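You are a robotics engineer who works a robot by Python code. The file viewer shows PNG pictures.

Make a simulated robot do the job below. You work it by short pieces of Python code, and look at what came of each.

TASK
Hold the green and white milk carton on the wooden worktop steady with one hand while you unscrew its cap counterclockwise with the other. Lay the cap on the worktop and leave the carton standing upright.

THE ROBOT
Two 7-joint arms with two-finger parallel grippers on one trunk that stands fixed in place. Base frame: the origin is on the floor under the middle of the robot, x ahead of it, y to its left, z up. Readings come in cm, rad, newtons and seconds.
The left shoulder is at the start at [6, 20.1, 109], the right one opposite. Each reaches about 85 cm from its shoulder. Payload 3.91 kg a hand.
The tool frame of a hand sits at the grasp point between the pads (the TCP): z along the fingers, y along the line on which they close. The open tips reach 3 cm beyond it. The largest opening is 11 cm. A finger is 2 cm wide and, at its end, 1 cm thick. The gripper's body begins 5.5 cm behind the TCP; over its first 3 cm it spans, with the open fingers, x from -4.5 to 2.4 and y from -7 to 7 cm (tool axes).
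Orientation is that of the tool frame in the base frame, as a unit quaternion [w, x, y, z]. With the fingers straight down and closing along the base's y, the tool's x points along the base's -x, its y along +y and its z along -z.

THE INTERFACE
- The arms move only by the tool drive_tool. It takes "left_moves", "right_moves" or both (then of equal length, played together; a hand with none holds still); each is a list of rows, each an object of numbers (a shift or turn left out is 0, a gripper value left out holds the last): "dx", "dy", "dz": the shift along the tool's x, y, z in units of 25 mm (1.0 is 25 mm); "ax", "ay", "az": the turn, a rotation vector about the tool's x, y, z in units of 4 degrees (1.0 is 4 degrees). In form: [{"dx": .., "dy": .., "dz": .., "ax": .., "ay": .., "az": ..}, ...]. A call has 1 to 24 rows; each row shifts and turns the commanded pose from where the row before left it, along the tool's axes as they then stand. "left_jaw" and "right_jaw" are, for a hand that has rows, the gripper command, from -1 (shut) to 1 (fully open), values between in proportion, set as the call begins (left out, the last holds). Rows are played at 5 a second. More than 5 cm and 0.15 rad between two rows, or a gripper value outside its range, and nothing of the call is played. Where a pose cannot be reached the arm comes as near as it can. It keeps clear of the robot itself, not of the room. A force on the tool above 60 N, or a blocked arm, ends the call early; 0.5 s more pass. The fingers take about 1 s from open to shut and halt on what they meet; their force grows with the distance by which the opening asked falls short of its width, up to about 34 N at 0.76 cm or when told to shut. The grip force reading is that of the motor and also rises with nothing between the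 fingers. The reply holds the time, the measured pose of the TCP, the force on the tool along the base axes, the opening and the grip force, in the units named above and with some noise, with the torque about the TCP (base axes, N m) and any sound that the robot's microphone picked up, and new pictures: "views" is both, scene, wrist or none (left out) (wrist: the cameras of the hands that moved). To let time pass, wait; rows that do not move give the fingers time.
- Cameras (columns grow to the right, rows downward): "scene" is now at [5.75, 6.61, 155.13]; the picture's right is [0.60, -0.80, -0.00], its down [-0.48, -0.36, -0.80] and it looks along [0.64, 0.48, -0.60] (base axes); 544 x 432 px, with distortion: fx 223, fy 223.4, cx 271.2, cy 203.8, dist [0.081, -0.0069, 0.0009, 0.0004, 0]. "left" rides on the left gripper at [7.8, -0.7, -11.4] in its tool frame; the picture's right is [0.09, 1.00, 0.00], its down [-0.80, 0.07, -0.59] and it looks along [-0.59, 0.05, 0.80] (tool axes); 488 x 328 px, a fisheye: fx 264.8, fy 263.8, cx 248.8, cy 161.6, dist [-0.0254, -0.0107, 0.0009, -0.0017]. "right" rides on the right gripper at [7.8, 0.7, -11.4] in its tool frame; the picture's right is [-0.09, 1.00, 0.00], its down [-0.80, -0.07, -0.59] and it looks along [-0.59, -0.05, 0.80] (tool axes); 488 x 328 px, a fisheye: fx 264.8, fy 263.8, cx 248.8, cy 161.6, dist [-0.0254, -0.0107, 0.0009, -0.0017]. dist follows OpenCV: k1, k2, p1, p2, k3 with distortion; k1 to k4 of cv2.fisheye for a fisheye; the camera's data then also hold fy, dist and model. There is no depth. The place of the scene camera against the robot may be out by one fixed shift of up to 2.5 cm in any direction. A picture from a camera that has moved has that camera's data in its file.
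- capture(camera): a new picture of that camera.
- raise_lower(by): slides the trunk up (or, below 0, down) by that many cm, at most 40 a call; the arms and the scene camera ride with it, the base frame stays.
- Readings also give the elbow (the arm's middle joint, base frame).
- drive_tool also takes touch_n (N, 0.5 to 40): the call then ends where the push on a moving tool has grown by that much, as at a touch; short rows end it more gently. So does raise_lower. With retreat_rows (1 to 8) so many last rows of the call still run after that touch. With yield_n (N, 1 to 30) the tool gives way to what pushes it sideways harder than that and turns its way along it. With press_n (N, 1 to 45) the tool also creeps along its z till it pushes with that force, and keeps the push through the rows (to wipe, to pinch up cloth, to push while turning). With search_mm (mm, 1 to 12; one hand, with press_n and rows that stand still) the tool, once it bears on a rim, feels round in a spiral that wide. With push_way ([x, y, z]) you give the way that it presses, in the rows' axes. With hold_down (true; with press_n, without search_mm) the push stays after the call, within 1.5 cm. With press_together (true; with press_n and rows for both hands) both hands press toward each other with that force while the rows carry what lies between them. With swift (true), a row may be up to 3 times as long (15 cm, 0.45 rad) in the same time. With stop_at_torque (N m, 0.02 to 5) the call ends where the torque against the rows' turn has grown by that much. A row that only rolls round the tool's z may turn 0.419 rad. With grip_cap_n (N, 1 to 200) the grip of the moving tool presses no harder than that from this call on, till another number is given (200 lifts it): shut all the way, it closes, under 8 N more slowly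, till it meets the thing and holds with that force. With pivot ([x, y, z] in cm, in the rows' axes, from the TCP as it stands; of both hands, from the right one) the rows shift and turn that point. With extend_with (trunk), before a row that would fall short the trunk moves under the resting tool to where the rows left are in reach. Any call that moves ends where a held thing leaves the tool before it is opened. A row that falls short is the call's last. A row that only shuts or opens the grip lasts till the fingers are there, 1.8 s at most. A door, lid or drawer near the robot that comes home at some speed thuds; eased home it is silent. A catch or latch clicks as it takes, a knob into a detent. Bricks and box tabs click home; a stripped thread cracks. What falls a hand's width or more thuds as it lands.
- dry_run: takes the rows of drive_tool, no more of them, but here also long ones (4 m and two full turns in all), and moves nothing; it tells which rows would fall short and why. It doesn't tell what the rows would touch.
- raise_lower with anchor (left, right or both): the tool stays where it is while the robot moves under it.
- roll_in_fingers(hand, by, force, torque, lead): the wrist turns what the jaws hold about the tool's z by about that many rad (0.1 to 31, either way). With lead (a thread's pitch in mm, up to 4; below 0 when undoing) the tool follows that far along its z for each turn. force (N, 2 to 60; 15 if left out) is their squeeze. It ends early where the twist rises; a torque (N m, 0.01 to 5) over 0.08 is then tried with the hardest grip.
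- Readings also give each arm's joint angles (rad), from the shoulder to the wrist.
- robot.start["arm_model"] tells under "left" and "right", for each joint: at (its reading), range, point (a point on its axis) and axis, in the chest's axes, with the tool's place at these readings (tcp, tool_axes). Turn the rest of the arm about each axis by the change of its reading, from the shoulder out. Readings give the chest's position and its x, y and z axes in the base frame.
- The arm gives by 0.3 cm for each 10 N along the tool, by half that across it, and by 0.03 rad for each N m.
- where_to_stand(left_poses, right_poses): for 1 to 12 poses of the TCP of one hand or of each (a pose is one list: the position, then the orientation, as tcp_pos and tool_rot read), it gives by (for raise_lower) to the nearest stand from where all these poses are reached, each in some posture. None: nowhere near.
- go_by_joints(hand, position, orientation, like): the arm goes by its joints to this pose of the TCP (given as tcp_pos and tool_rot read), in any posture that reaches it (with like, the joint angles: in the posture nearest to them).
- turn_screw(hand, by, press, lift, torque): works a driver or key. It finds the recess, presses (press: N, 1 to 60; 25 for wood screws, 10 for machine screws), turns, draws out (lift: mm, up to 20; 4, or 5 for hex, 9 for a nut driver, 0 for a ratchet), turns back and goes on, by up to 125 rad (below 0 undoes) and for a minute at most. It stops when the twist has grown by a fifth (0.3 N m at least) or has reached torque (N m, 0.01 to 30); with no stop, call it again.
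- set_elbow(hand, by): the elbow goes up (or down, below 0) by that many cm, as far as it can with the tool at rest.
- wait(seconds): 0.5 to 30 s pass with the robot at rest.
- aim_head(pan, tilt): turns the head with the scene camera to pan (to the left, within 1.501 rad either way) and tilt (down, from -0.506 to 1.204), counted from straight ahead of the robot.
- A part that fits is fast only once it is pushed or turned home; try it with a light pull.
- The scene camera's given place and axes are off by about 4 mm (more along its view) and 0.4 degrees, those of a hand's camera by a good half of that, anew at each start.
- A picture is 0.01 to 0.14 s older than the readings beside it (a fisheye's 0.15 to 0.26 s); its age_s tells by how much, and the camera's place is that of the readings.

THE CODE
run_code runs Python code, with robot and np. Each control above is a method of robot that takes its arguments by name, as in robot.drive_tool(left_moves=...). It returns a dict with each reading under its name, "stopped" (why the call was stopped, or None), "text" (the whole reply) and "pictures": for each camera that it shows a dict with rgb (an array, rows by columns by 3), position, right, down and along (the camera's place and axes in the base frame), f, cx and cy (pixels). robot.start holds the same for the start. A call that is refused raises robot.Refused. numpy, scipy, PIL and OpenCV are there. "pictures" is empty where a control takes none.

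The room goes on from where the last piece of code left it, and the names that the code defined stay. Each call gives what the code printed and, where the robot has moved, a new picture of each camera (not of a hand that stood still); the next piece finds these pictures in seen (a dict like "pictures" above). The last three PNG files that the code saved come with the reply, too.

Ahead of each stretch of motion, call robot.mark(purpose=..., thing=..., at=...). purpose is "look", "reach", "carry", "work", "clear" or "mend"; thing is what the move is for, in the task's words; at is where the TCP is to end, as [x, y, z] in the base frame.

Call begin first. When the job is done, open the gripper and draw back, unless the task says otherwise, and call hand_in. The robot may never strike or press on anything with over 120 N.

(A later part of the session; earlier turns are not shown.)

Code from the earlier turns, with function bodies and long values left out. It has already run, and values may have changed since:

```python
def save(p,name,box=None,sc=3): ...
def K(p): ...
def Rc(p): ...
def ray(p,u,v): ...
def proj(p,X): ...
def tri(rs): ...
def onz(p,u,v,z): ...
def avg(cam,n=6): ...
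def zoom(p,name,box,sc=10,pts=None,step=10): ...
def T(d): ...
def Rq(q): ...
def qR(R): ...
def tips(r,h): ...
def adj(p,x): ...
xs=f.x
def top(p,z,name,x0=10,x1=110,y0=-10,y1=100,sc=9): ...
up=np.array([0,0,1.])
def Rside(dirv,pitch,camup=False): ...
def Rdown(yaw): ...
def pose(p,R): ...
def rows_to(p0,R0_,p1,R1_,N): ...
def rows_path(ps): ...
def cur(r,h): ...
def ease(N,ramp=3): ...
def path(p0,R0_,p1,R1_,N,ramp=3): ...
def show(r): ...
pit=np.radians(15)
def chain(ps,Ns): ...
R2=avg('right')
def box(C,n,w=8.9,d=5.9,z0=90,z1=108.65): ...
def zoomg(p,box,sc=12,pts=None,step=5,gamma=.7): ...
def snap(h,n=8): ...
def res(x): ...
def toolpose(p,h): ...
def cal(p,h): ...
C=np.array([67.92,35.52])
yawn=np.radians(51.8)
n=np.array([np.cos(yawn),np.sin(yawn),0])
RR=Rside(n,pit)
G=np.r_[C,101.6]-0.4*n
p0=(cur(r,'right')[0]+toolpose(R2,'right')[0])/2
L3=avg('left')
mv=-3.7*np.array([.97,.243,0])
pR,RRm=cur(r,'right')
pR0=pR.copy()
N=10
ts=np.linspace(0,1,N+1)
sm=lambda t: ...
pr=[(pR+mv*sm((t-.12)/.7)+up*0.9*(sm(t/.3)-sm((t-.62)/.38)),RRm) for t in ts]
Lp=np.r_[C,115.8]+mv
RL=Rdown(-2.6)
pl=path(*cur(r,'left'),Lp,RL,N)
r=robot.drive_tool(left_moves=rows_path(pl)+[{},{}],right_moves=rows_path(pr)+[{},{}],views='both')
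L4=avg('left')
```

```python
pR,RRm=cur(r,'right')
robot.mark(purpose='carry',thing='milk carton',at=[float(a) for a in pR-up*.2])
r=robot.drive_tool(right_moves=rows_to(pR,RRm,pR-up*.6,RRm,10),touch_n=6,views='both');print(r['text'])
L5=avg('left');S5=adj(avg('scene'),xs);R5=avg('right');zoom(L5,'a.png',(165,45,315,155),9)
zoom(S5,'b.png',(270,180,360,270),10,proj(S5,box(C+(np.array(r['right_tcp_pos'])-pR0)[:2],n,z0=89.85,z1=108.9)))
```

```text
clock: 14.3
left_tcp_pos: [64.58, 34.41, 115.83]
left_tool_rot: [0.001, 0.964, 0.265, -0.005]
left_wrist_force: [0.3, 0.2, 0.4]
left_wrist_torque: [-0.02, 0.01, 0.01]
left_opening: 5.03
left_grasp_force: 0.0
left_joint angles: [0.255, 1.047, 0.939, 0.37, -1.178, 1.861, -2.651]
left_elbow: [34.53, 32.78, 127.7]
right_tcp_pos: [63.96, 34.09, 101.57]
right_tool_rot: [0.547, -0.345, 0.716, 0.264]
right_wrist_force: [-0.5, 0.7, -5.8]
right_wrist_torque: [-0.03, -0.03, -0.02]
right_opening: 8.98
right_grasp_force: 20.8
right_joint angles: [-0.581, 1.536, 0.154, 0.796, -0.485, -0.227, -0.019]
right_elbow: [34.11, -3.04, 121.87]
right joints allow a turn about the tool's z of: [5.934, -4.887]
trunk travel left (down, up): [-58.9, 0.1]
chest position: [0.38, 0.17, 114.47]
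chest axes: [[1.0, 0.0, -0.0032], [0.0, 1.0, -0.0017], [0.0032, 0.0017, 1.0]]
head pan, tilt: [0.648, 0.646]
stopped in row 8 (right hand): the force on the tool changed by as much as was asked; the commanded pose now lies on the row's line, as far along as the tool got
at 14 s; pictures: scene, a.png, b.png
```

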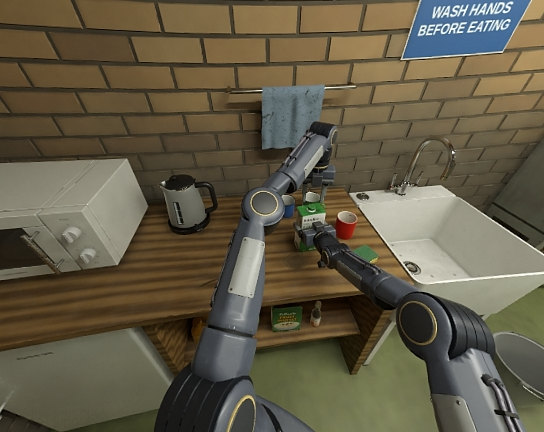

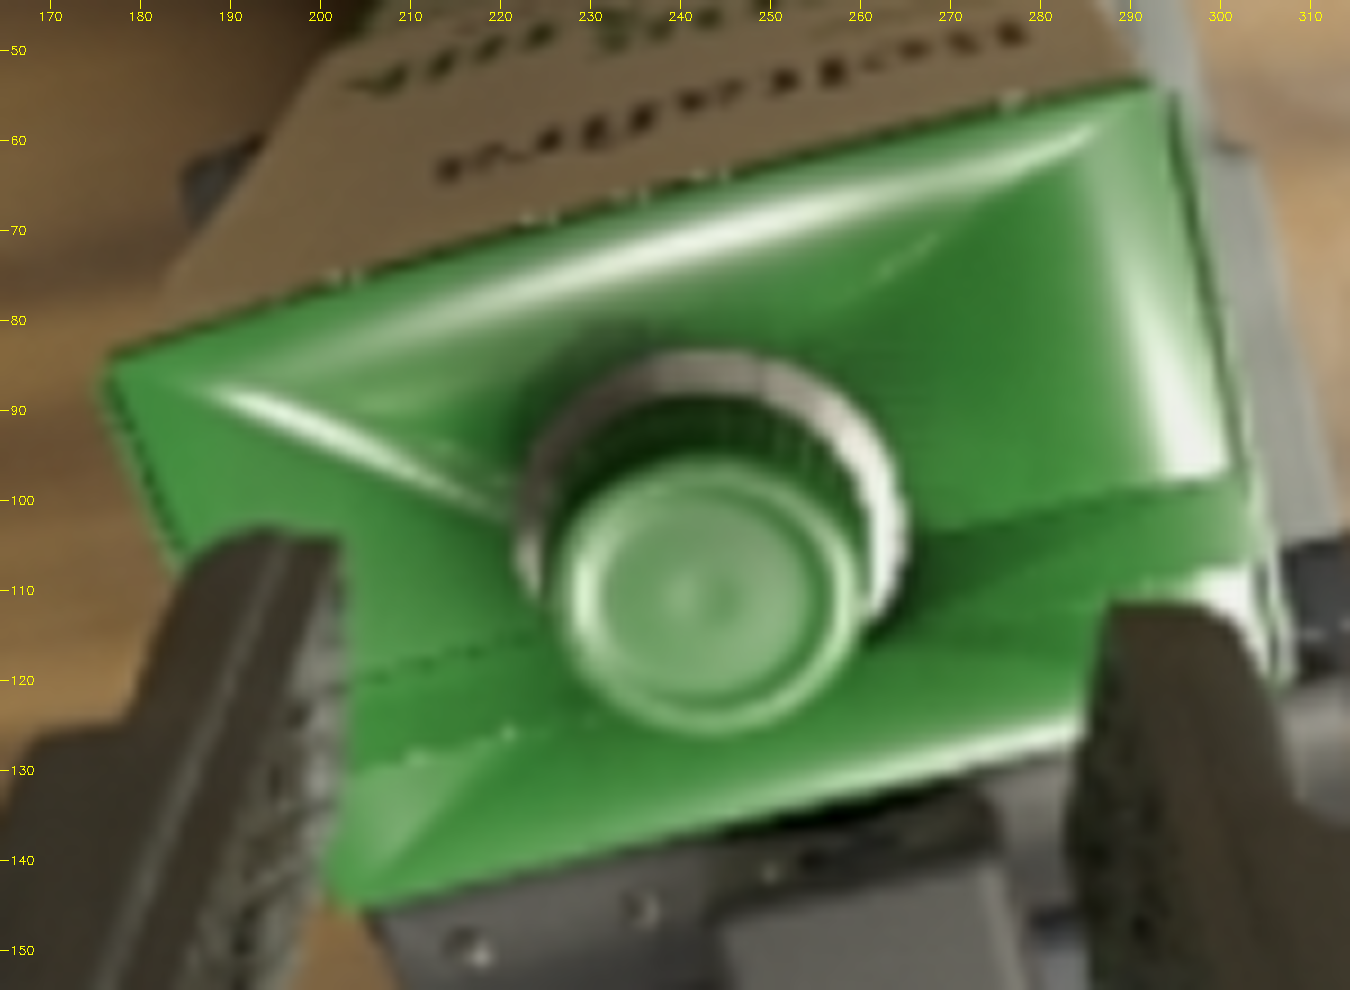

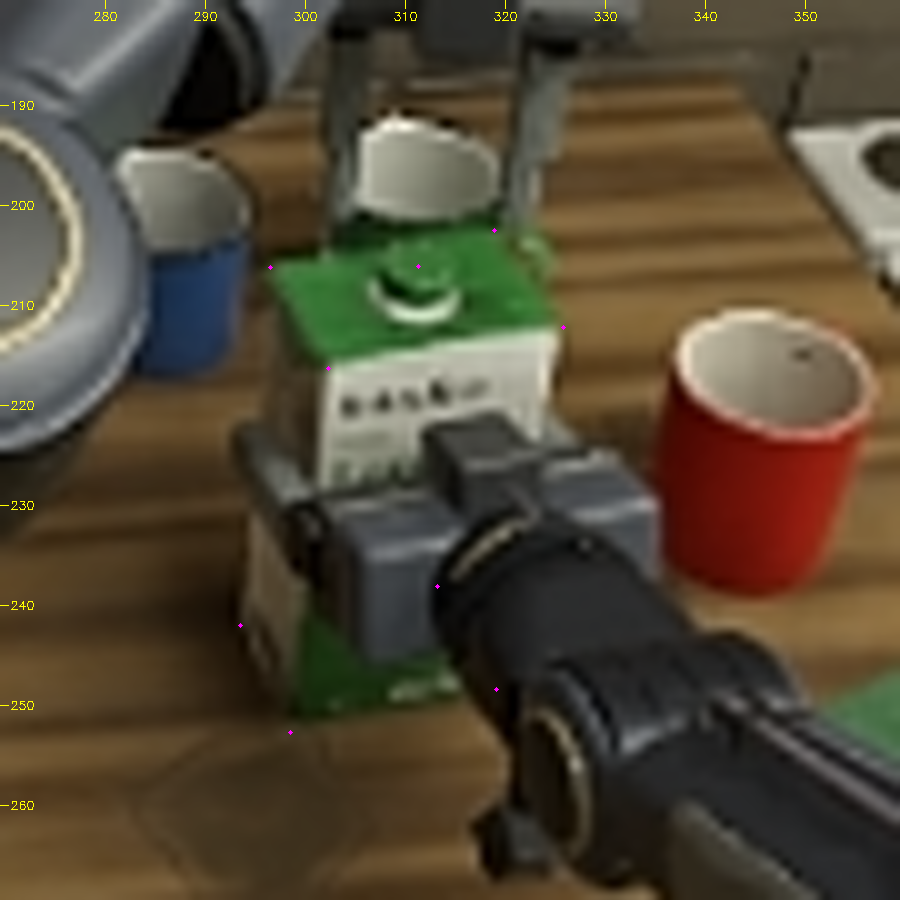

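```python
Lc=cal(L5,'left');L3c=cal(L3,'left')
pp,Rt=toolpose(L5,'left');print(pp,Rt)
for z in[108.7,108.9]:
    BL,BR,FL=[onz(Lc,*uv,z) for uv in[(175.3,84.5),(294.5,52.3),(201.5,146.8)]]
    print(z,BL,BR,FL,np.linalg.norm(BL-BR),np.linalg.norm(BL-FL),(BR+FL)/2,np.degrees(np.arccos((BR-BL)@(FL-BL)/np.linalg.norm(BL-BR)/np.linalg.norm(BL-FL))))
for z in[110.1,110.3,110.5]:
    print(z,onz(Lc,243.6,110.5,z),np.linalg.norm(onz(Lc,226.2,110,z)-onz(Lc,261,111,z)))
for z in[108.9,109.1,109.3]:
    print(z,onz(Lc,243.4,103.2,z),np.linalg.norm(onz(Lc,221.3,103,z)-onz(Lc,265.5,103,z)))
def circ(c,rr,z,N=40): return np.array([[c[0]+rr*np.cos(t),c[1]+rr*np.sin(t),z] for t in np.linspace(0,2*np.pi,N,endpoint=False)])
cc=onz(Lc,243.6,110.5,110.3)
zoom(L5,'a.png',(213,75,275,133),16,proj(Lc,np.r_[circ(cc,1.22,110.3),circ(cc,1.25,109.2),circ(cc,1.65,109.05)]))
c3=onz(L3c,324.6,33.4,110.3);print(c3)
zoom(L3,'b.png',(293,3,355,61),16,proj(L3c,np.r_[circ(c3,1.22,110.3),circ(c3,1.25,109.2),circ(c3,1.65,109.05)]))
```

```text
[ 64.35  34.3  115.76] [[ 0.86  0.51 -0.01]
 [ 0.51 -0.86 -0.  ]
 [-0.01 -0.   -1.  ]]
108.7 [ 62.14  39.21 108.7 ] [ 69.24  33.52 108.7 ] [ 58.4   34.62 108.7 ] 9.095835098802713 5.92773157197486 [ 63.82  34.07 108.7 ] 90.50010832464686
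108.9 [ 62.24  39.2  108.9 ] [ 69.26  33.58 108.9 ] [ 58.53  34.66 108.9 ] 8.997465860523242 5.863624600693348 [ 63.9   34.12 108.9 ] 90.50010832464692
110.1 [ 63.84  34.05 110.1 ] 2.4906160835128692
110.3 [ 63.92  34.1  110.3 ] 2.4614745694117963
110.5 [ 64.    34.16 110.5 ] 2.4323330553107234
108.9 [ 63.85  34.1  108.9 ] 3.3367442275544636
109.1 [ 63.92  34.15 109.1 ] 3.3002636236726444
109.3 [ 64.   34.2 109.3] 3.2637830197908144
[ 67.94  35.45 110.3 ]
at 14 s; pictures: a.png, b.png
```

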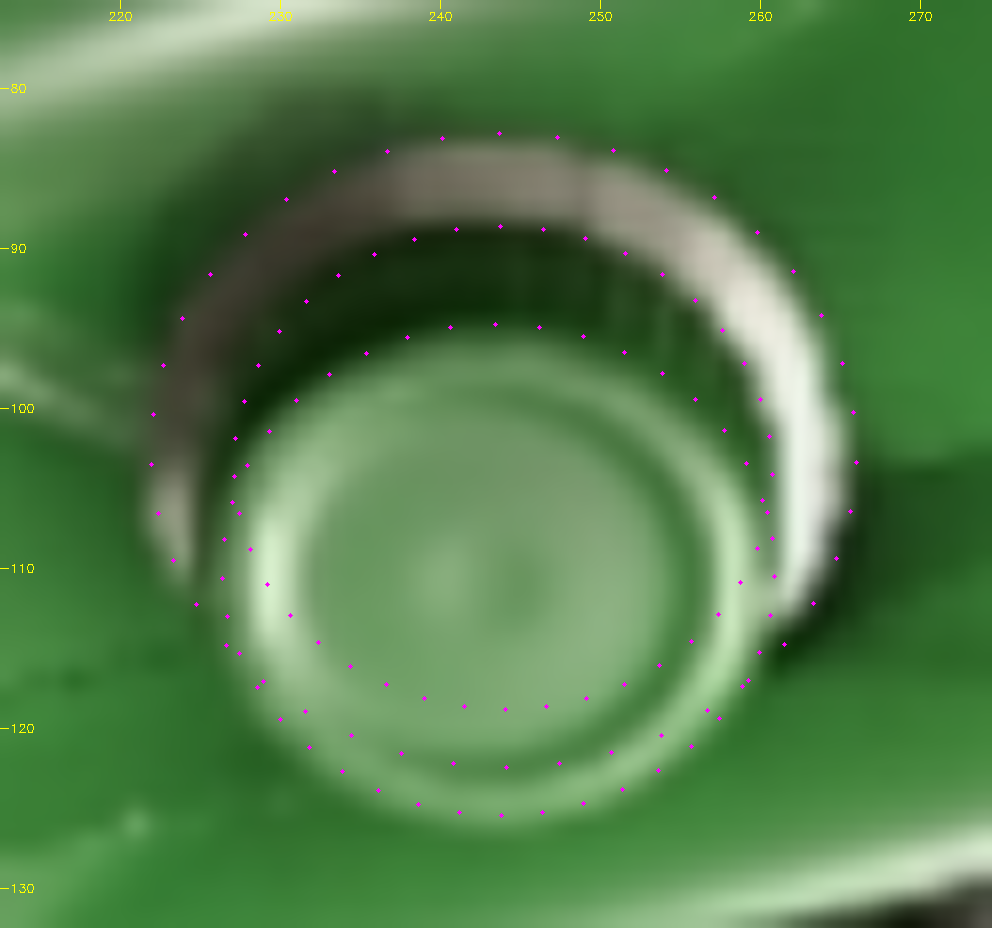

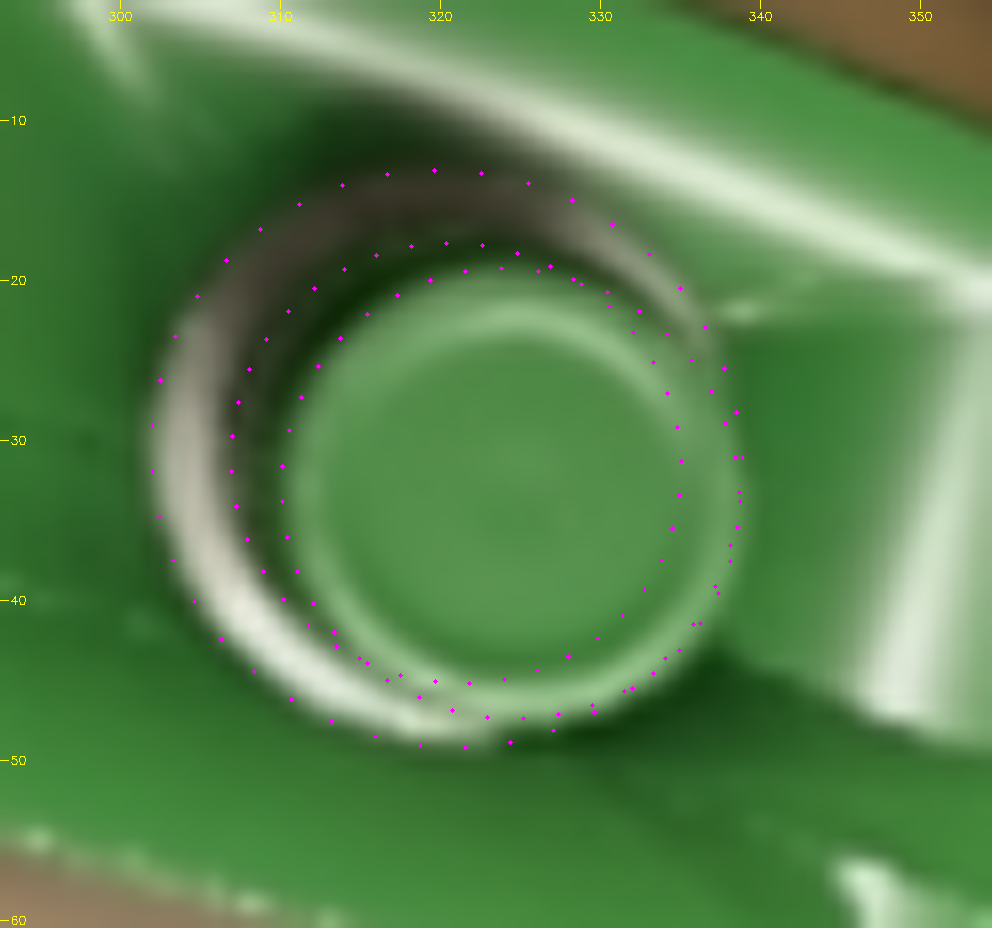

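```python
Lg=np.array([63.92,34.11,112.42])
pR,RRm=cur(r,'right')
robot.mark(purpose='reach',thing='cap',at=[float(a) for a in Lg])
r=robot.drive_tool(left_moves=rows_path(path(pp,Rt,Lg,RL,6,2))+[{},{}],right_moves=rows_path(path(pR,RRm,pR-up*.55,RRm,6,2))+[{},{}],left_jaw=-0.3,views='both');print(r['text'])
L6=avg('left');Lc=cal(L6,'left');pp,Rt=toolpose(L6,'left');print(pp,Rt)
ax=[pp+Rt@np.array([0,0,z]) for z in(2.1,3.2,3.35)]
zoom(L6,'a.png',(190,85,300,165),11,proj(Lc,np.r_[circ(ax[0],1.22,ax[0][2]),circ(ax[2],1.65,ax[2][2])]))
S6=adj(avg('scene'),xs);zoom(S6,'b.png',(280,180,350,240),12)
```

```text
clock: 16.7
left_tcp_pos: [64.03, 34.39, 112.39]
left_tool_rot: [0.0, 0.964, 0.267, -0.002]
left_wrist_force: [0.5, -0.9, -0.2]
left_mean force: [0.07, -0.01, 0.12]
left_wrist_torque: [0.01, 0.01, 0.01]
left_opening: 3.81
left_grasp_force: 0.1
left_joint angles: [0.356, 1.031, 0.951, 0.574, -1.14, 1.761, -2.557]
left_elbow: [33.1, 35.59, 127.29]
right_tcp_pos: [63.85, 34.09, 101.6]
right_tool_rot: [0.549, -0.345, 0.714, 0.265]
right_wrist_force: [-1.1, 3.5, 5.2]
right_mean force: [-0.8, 2.71, 5.11]
right_wrist_torque: [-0.04, 0.02, -0.05]
right_opening: 8.98
right_grasp_force: 20.7
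right_joint angles: [-0.578, 1.539, 0.157, 0.792, -0.489, -0.236, -0.021]
right_elbow: [34.35, -3.26, 121.87]
left joints allow a turn about the tool's z of: [0.349, -5.585]
right joints allow a turn about the tool's z of: [5.934, -4.712]
trunk travel left (down, up): [-58.9, 0.1]
chest position: [0.11, 0.25, 114.57]
chest axes: [[1.0, 0.0, -0.0024], [0.0, 1.0, -0.0017], [0.0024, 0.0017, 1.0]]
head pan, tilt: [0.648, 0.646]
[ 63.8   34.33 112.3 ] [[ 0.86  0.51 -0.  ]
 [ 0.51 -0.86  0.  ]
 [-0.   -0.   -1.  ]]
at 17 s; pictures: scene, left, a.png, b.png
```

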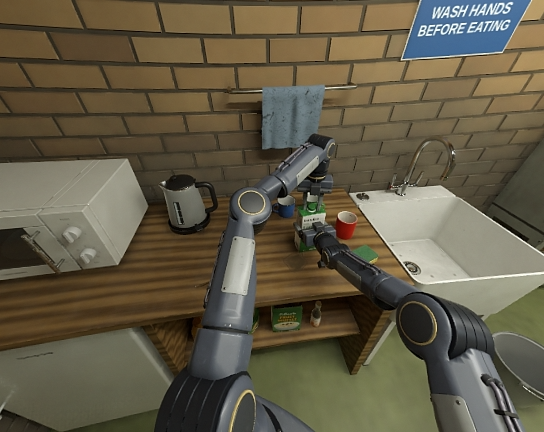

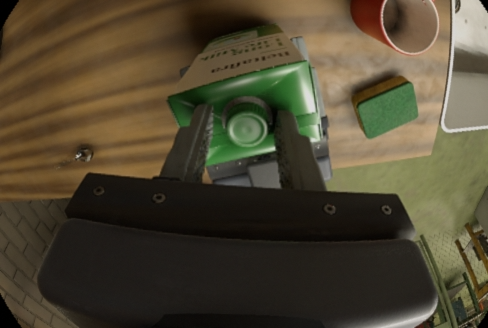

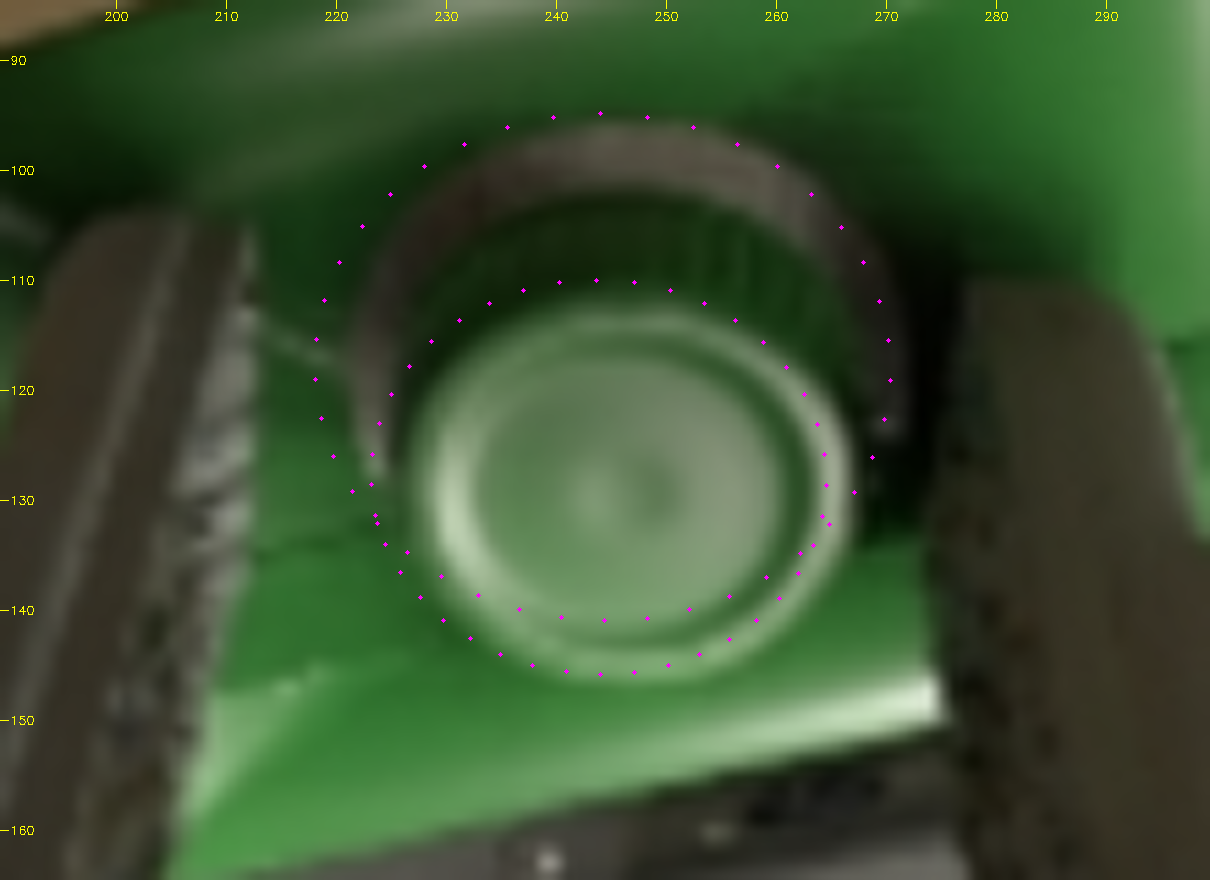

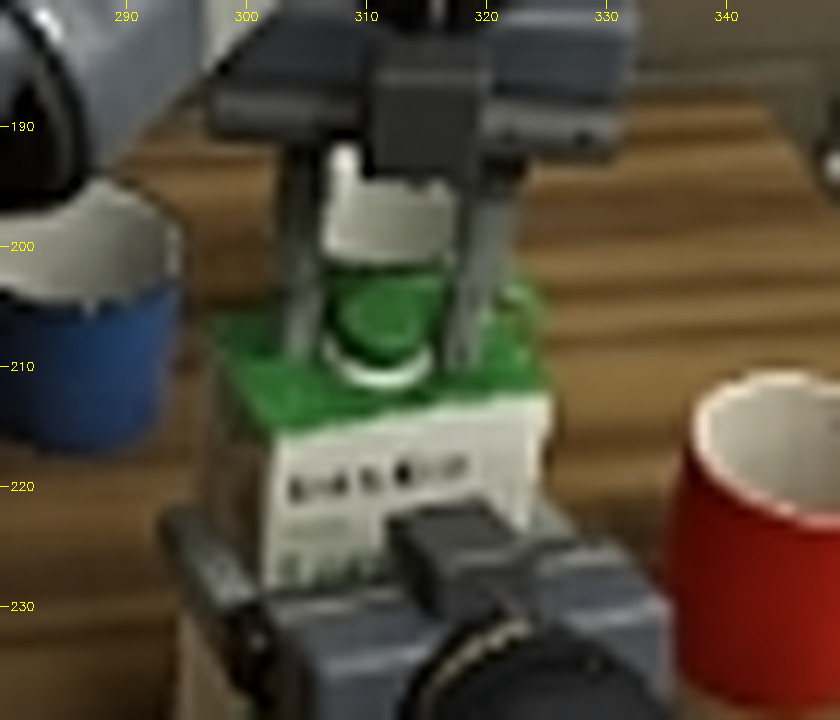

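```python
robot.mark(purpose='reach',thing='cap',at=[float(a) for a in Lg])
r=robot.drive_tool(left_moves=[{'dy':.15/2.5,'dz':-.12/2.5},{},{},{},{},{}],left_jaw=-1,grip_cap_n=30,views='both');print(r['text'])
def look():
    global L6,pp,Rt,S6,Lc
    L6=avg('left');Lc=cal(L6,'left');pp,Rt=toolpose(L6,'left');print(pp,Rt[:,2])
    ax=[pp+Rt@np.array([0,0,z]) for z in(2.1,3.2,3.35)]
    zoom(L6,'a.png',(160,50,330,185),7,proj(Lc,np.r_[circ(ax[0],1.22,ax[0][2],16),circ(ax[2],1.65,ax[2][2],16)]))
    S6=adj(avg('scene'),xs);zoom(S6,'b.png',(270,170,360,260),10)
look()
```

```text
clock: 17.9
left_tcp_pos: [64.09, 34.27, 112.63]
left_tool_rot: [-0.003, 0.963, 0.27, 0.0]
left_wrist_force: [-1.7, 2.4, 0.1]
left_mean force: [-0.57, 1.34, 0.69]
left_wrist_torque: [0.05, 0.01, -0.03]
left_opening: 2.62
left_grasp_force: 29.6
left_joint angles: [0.349, 1.03, 0.946, 0.571, -1.143, 1.763, -2.548]
left_elbow: [33.01, 35.66, 127.32]
right_tcp_pos: [63.82, 34.0, 101.65]
right_tool_rot: [0.55, -0.344, 0.713, 0.267]
right_wrist_force: [-0.8, 1.4, 5.1]
right_mean force: [-0.99, 2.09, 5.31]
right_wrist_torque: [0.08, 0.04, 0.04]
right_opening: 8.98
right_grasp_force: 20.6
right_joint angles: [-0.572, 1.541, 0.164, 0.794, -0.497, -0.239, -0.017]
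right_elbow: [34.26, -2.99, 121.53]
left joints allow a turn about the tool's z of: [0.349, -5.585]
trunk travel left (down, up): [-58.9, 0.1]
chest position: [0.1, 0.25, 114.57]
chest axes: [[1.0, 0.0001, -0.0023], [-0.0001, 1.0, -0.0017], [0.0023, 0.0017, 1.0]]
head pan, tilt: [0.648, 0.646]
[ 64.11  34.17 112.72] [-0.  0. -1.]
at 18 s; pictures: scene, left, a.png, b.png
```

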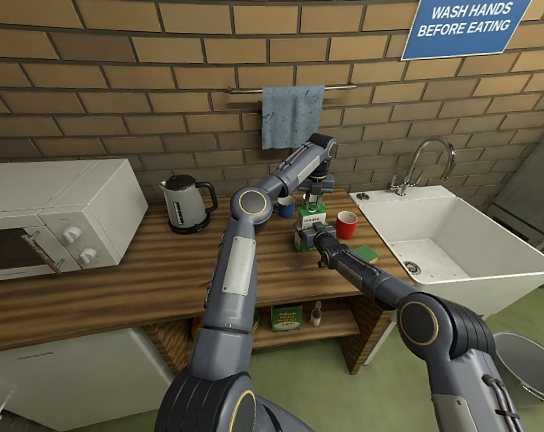

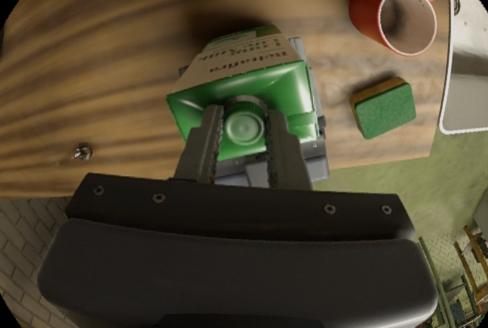

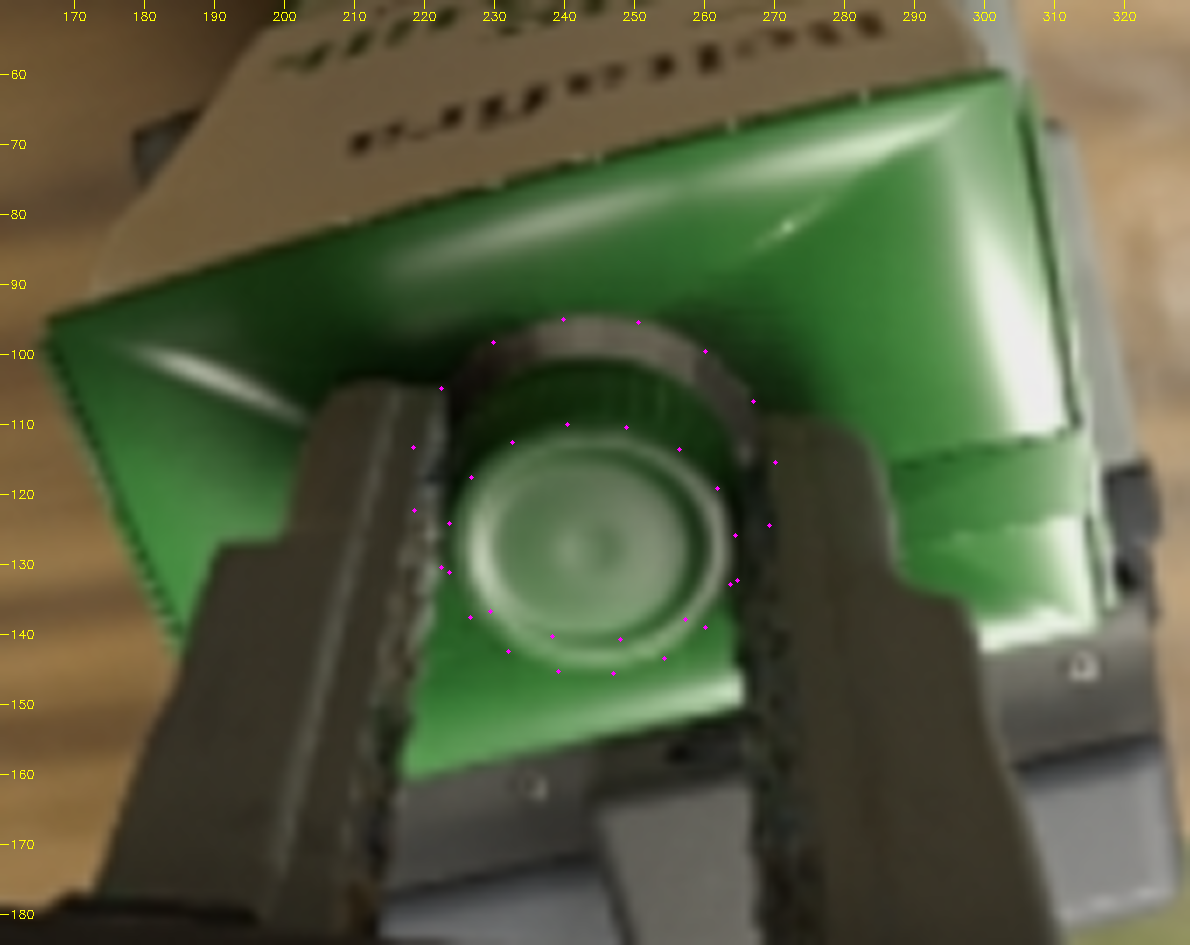

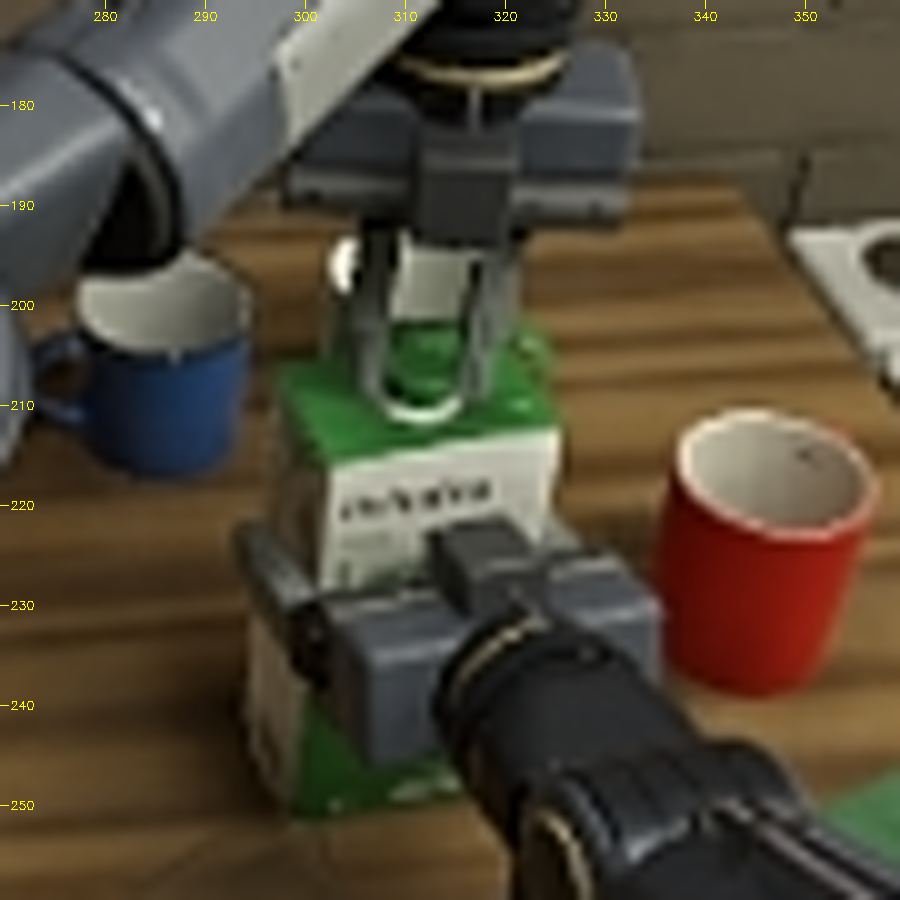

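```python
def turnrows(degs,pitch=.3): return [{'az':-d/4,'dz':-pitch*d/360/2.5} for d in degs]
robot.mark(purpose='work',thing='cap',at=[64.0,34.2,112.9])
r=robot.drive_tool(left_moves=turnrows([3,6,9,12,15,15,15,15,15,10,5])+[{},{}],views='both');print(r['text']);look()
```

```text
clock: 20.6
left_tcp_pos: [64.19, 34.18, 112.9]
left_tool_rot: [-0.002, 0.25, 0.968, 0.002]
left_wrist_force: [-2.3, 3.9, 3.4]
left_mean force: [-0.96, 2.66, 3.18]
left_wrist_torque: [0.14, 0.05, -0.04]
left_opening: 2.62
left_grasp_force: 29.7
left_joint angles: [0.319, 1.007, 0.815, 0.562, -1.031, 1.735, -0.478]
left_elbow: [33.02, 34.67, 128.36]
right_tcp_pos: [63.85, 33.97, 101.66]
right_tool_rot: [0.549, -0.343, 0.714, 0.266]
right_wrist_force: [-1.2, 0.1, 5.2]
right_mean force: [-1.6, 0.69, 5.15]
right_wrist_torque: [0.13, 0.05, 0.04]
right_opening: 8.98
right_grasp_force: 20.2
right_joint angles: [-0.571, 1.543, 0.168, 0.791, -0.501, -0.237, -0.016]
right_elbow: [34.26, -2.99, 121.53]
left joints allow a turn about the tool's z of: [2.443, -3.491]
trunk travel left (down, up): [-58.9, 0.1]
chest position: [0.08, 0.23, 114.62]
chest axes: [[1.0, 0.0, -0.0021], [0.0, 1.0, -0.0016], [0.0021, 0.0016, 1.0]]
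head pan, tilt: [0.648, 0.646]
[ 64.14  34.13 112.87] [-0.    0.01 -1.  ]
at 21 s; pictures: scene, left, a.png, b.png
```

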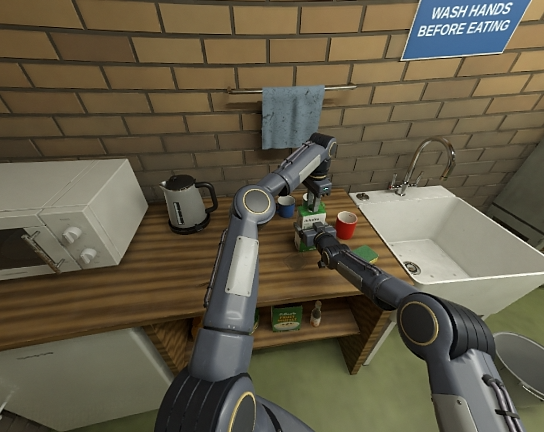

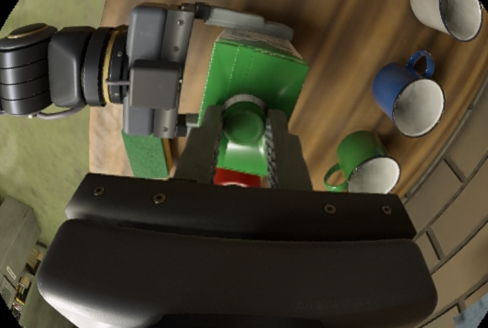

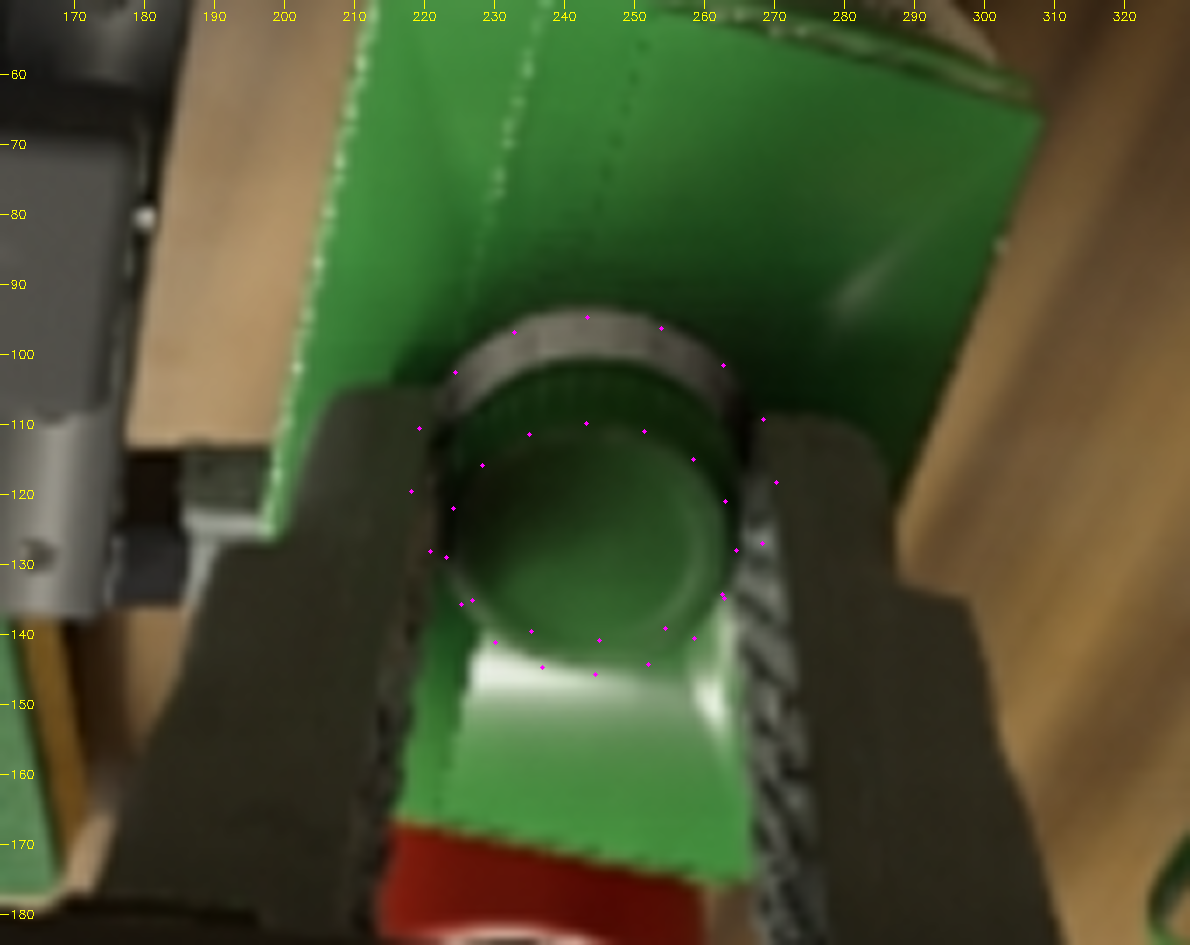

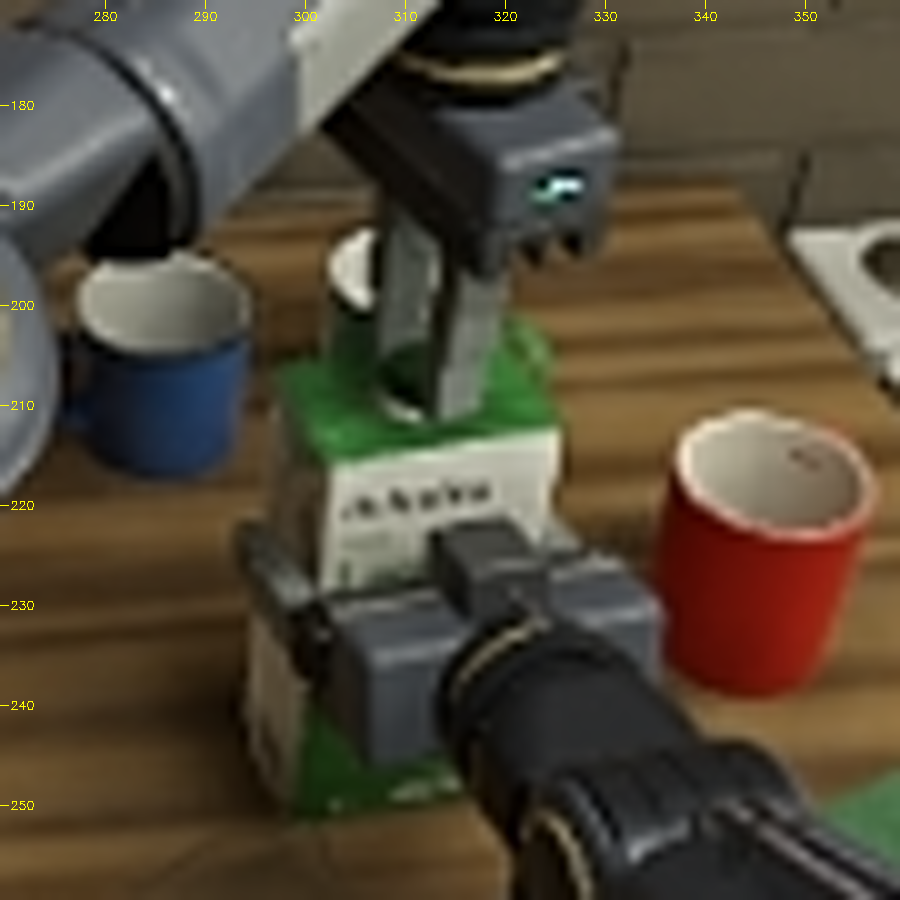

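```python
robot.mark(purpose='work',thing='cap',at=[64.1,34.2,113.3])
degs=[6,12,18,20,20,20,20,20,20,18,13,7];print(sum(degs))
r=robot.drive_tool(left_moves=turnrows(degs,.45*360/sum(degs))+[{},{}],views='both');print(r['text']);look()
```

```text
194
clock: 23.5
left_tcp_pos: [64.25, 34.23, 113.2]
left_tool_rot: [-0.002, 0.992, -0.126, -0.002]
left_wrist_force: [-1.4, 2.9, 1.0]
left_mean force: [-2.01, 2.53, 0.24]
left_wrist_torque: [0.05, 0.05, -0.04]
left_opening: 2.62
left_grasp_force: 30.0
left_joint angles: [0.241, 0.967, 0.506, 0.538, -0.77, 1.688, 2.859]
left_elbow: [32.92, 32.79, 130.6]
right_tcp_pos: [63.98, 33.98, 101.52]
right_tool_rot: [0.548, -0.343, 0.715, 0.268]
right_wrist_force: [-0.2, -0.4, 5.4]
right_mean force: [-0.67, 0.14, 4.47]
right_wrist_torque: [0.18, 0.19, -0.01]
right_opening: 8.98
right_grasp_force: 20.0
right_joint angles: [-0.571, 1.543, 0.168, 0.791, -0.499, -0.236, -0.016]
right_elbow: [34.26, -2.99, 121.53]
left joints allow a turn about the tool's z of: [5.934, -0.175]
trunk travel left (down, up): [-58.9, 0.1]
chest position: [0.37, 0.12, 114.45]
chest axes: [[1.0, 0.0, -0.0023], [-0.0001, 1.0, -0.0016], [0.0023, 0.0016, 1.0]]
head pan, tilt: [0.648, 0.646]
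[ 64.1   34.16 113.17] [-0.  0. -1.]
at 24 s; pictures: scene, left, a.png, b.png
```

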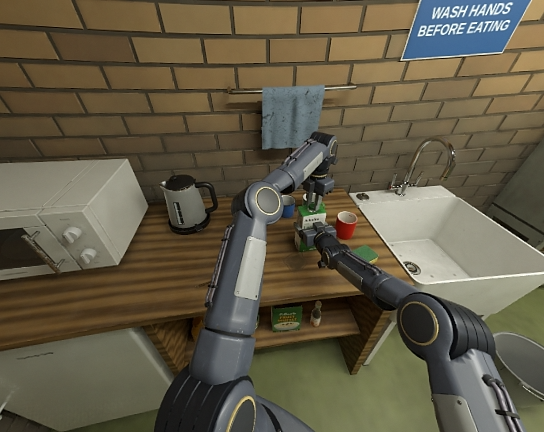

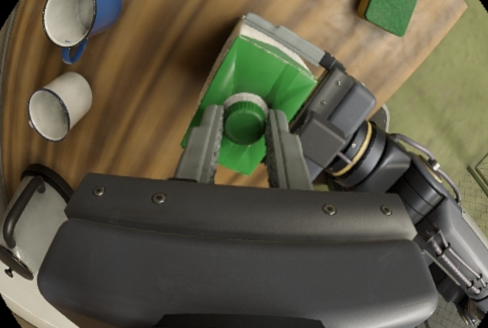

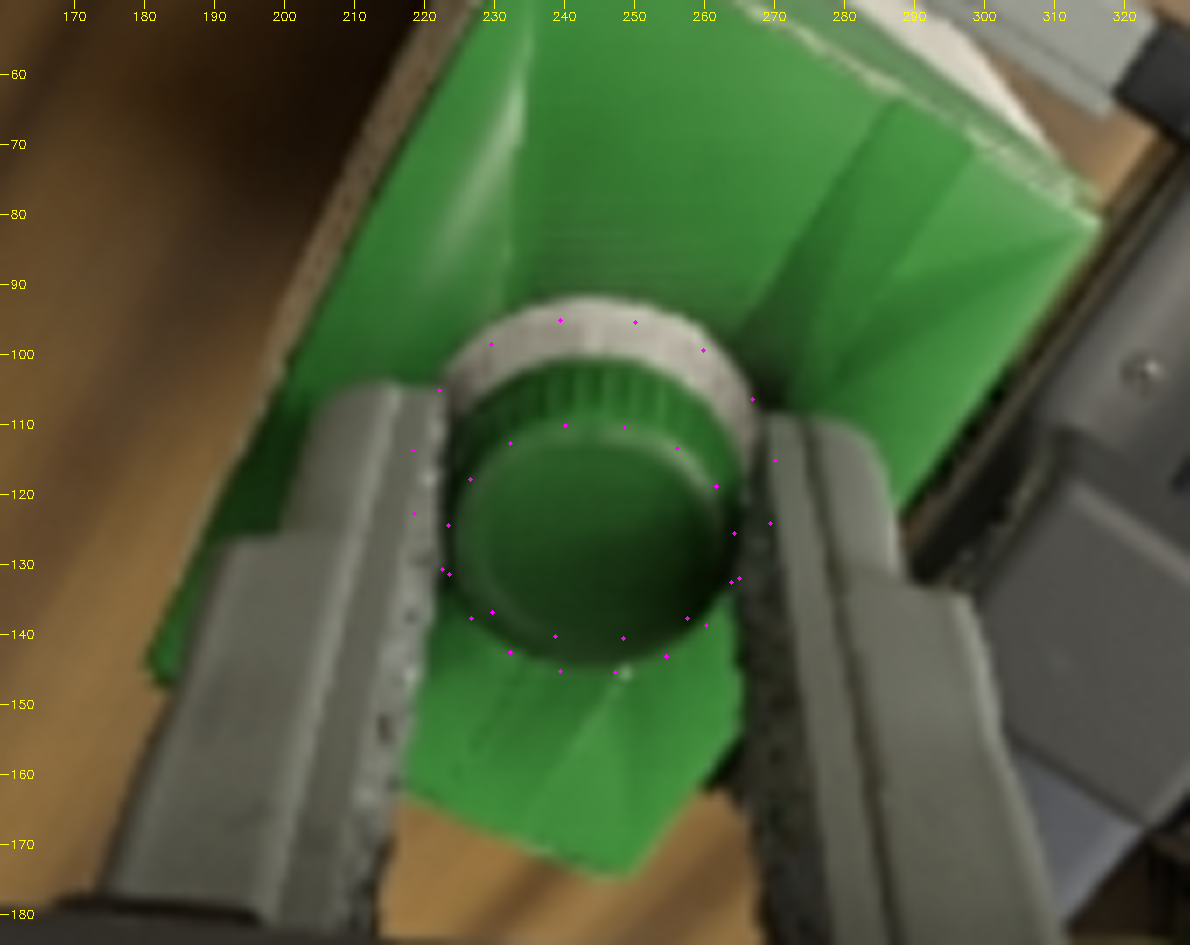

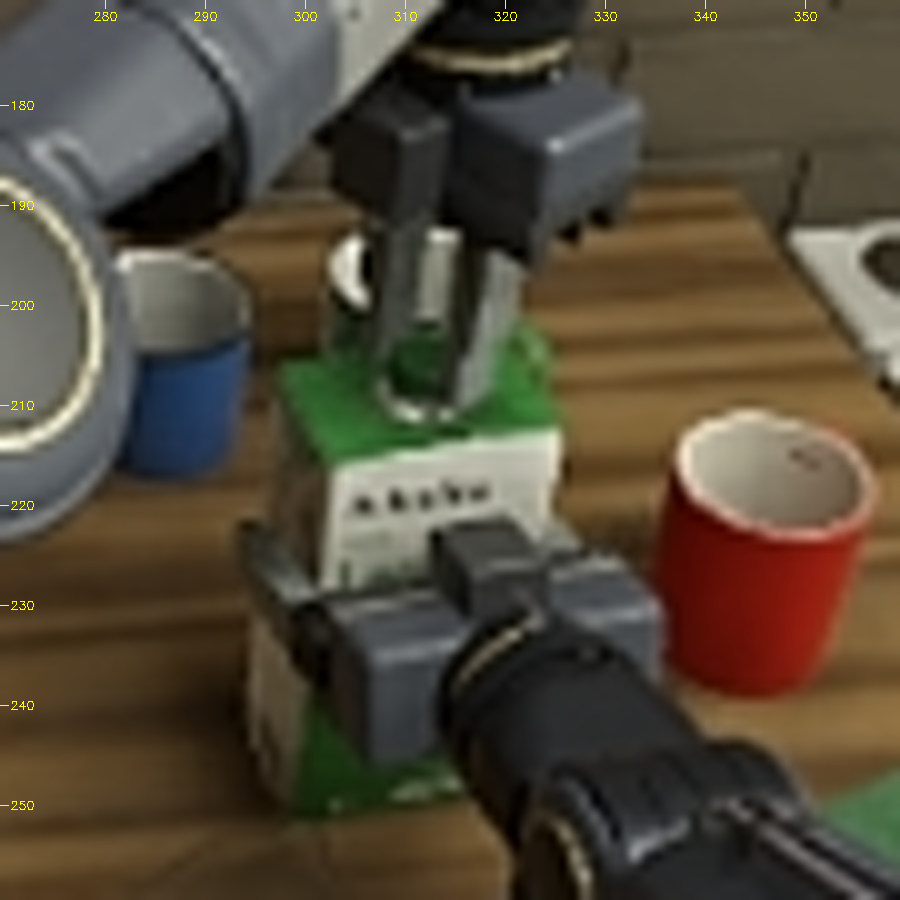

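```python
robot.mark(purpose='work',thing='cap',at=[64.2,34.2,114.8])
r=robot.drive_tool(left_moves=[{'dz':-d/2.5} for d in [.12,.15,.15,.15,.2,.25,.3,.3]],touch_n=5,views='both');print(r['text']);look()
```

```text
clock: 25.5
left_tcp_pos: [64.24, 34.14, 114.79]
left_tool_rot: [0.0, 0.992, -0.129, -0.002]
left_wrist_force: [-1.2, 0.5, 0.2]
left_wrist_torque: [-0.02, 0.02, 0.02]
left_opening: 2.62
left_grasp_force: 29.3
left_joint angles: [0.218, 0.97, 0.501, 0.476, -0.77, 1.733, 2.829]
left_elbow: [33.36, 32.61, 130.81]
right_tcp_pos: [63.96, 34.1, 101.7]
right_tool_rot: [0.55, -0.345, 0.713, 0.265]
right_wrist_force: [-1.2, 1.2, 5.4]
right_wrist_torque: [-0.01, -0.05, 0.01]
right_opening: 8.98
right_grasp_force: 20.2
right_joint angles: [-0.576, 1.543, 0.157, 0.791, -0.49, -0.236, -0.021]
right_elbow: [34.33, -3.48, 121.79]
left joints allow a turn about the tool's z of: [5.76, -0.175]
trunk travel left (down, up): [-58.9, 0.1]
chest position: [0.36, 0.1, 114.45]
chest axes: [[1.0, 0.0, -0.0023], [0.0, 1.0, -0.0014], [0.0023, 0.0014, 1.0]]
head pan, tilt: [0.648, 0.646]
[ 64.13  34.23 114.95] [-0.  0. -1.]
at 25 s; pictures: scene, left, a.png, b.png
```

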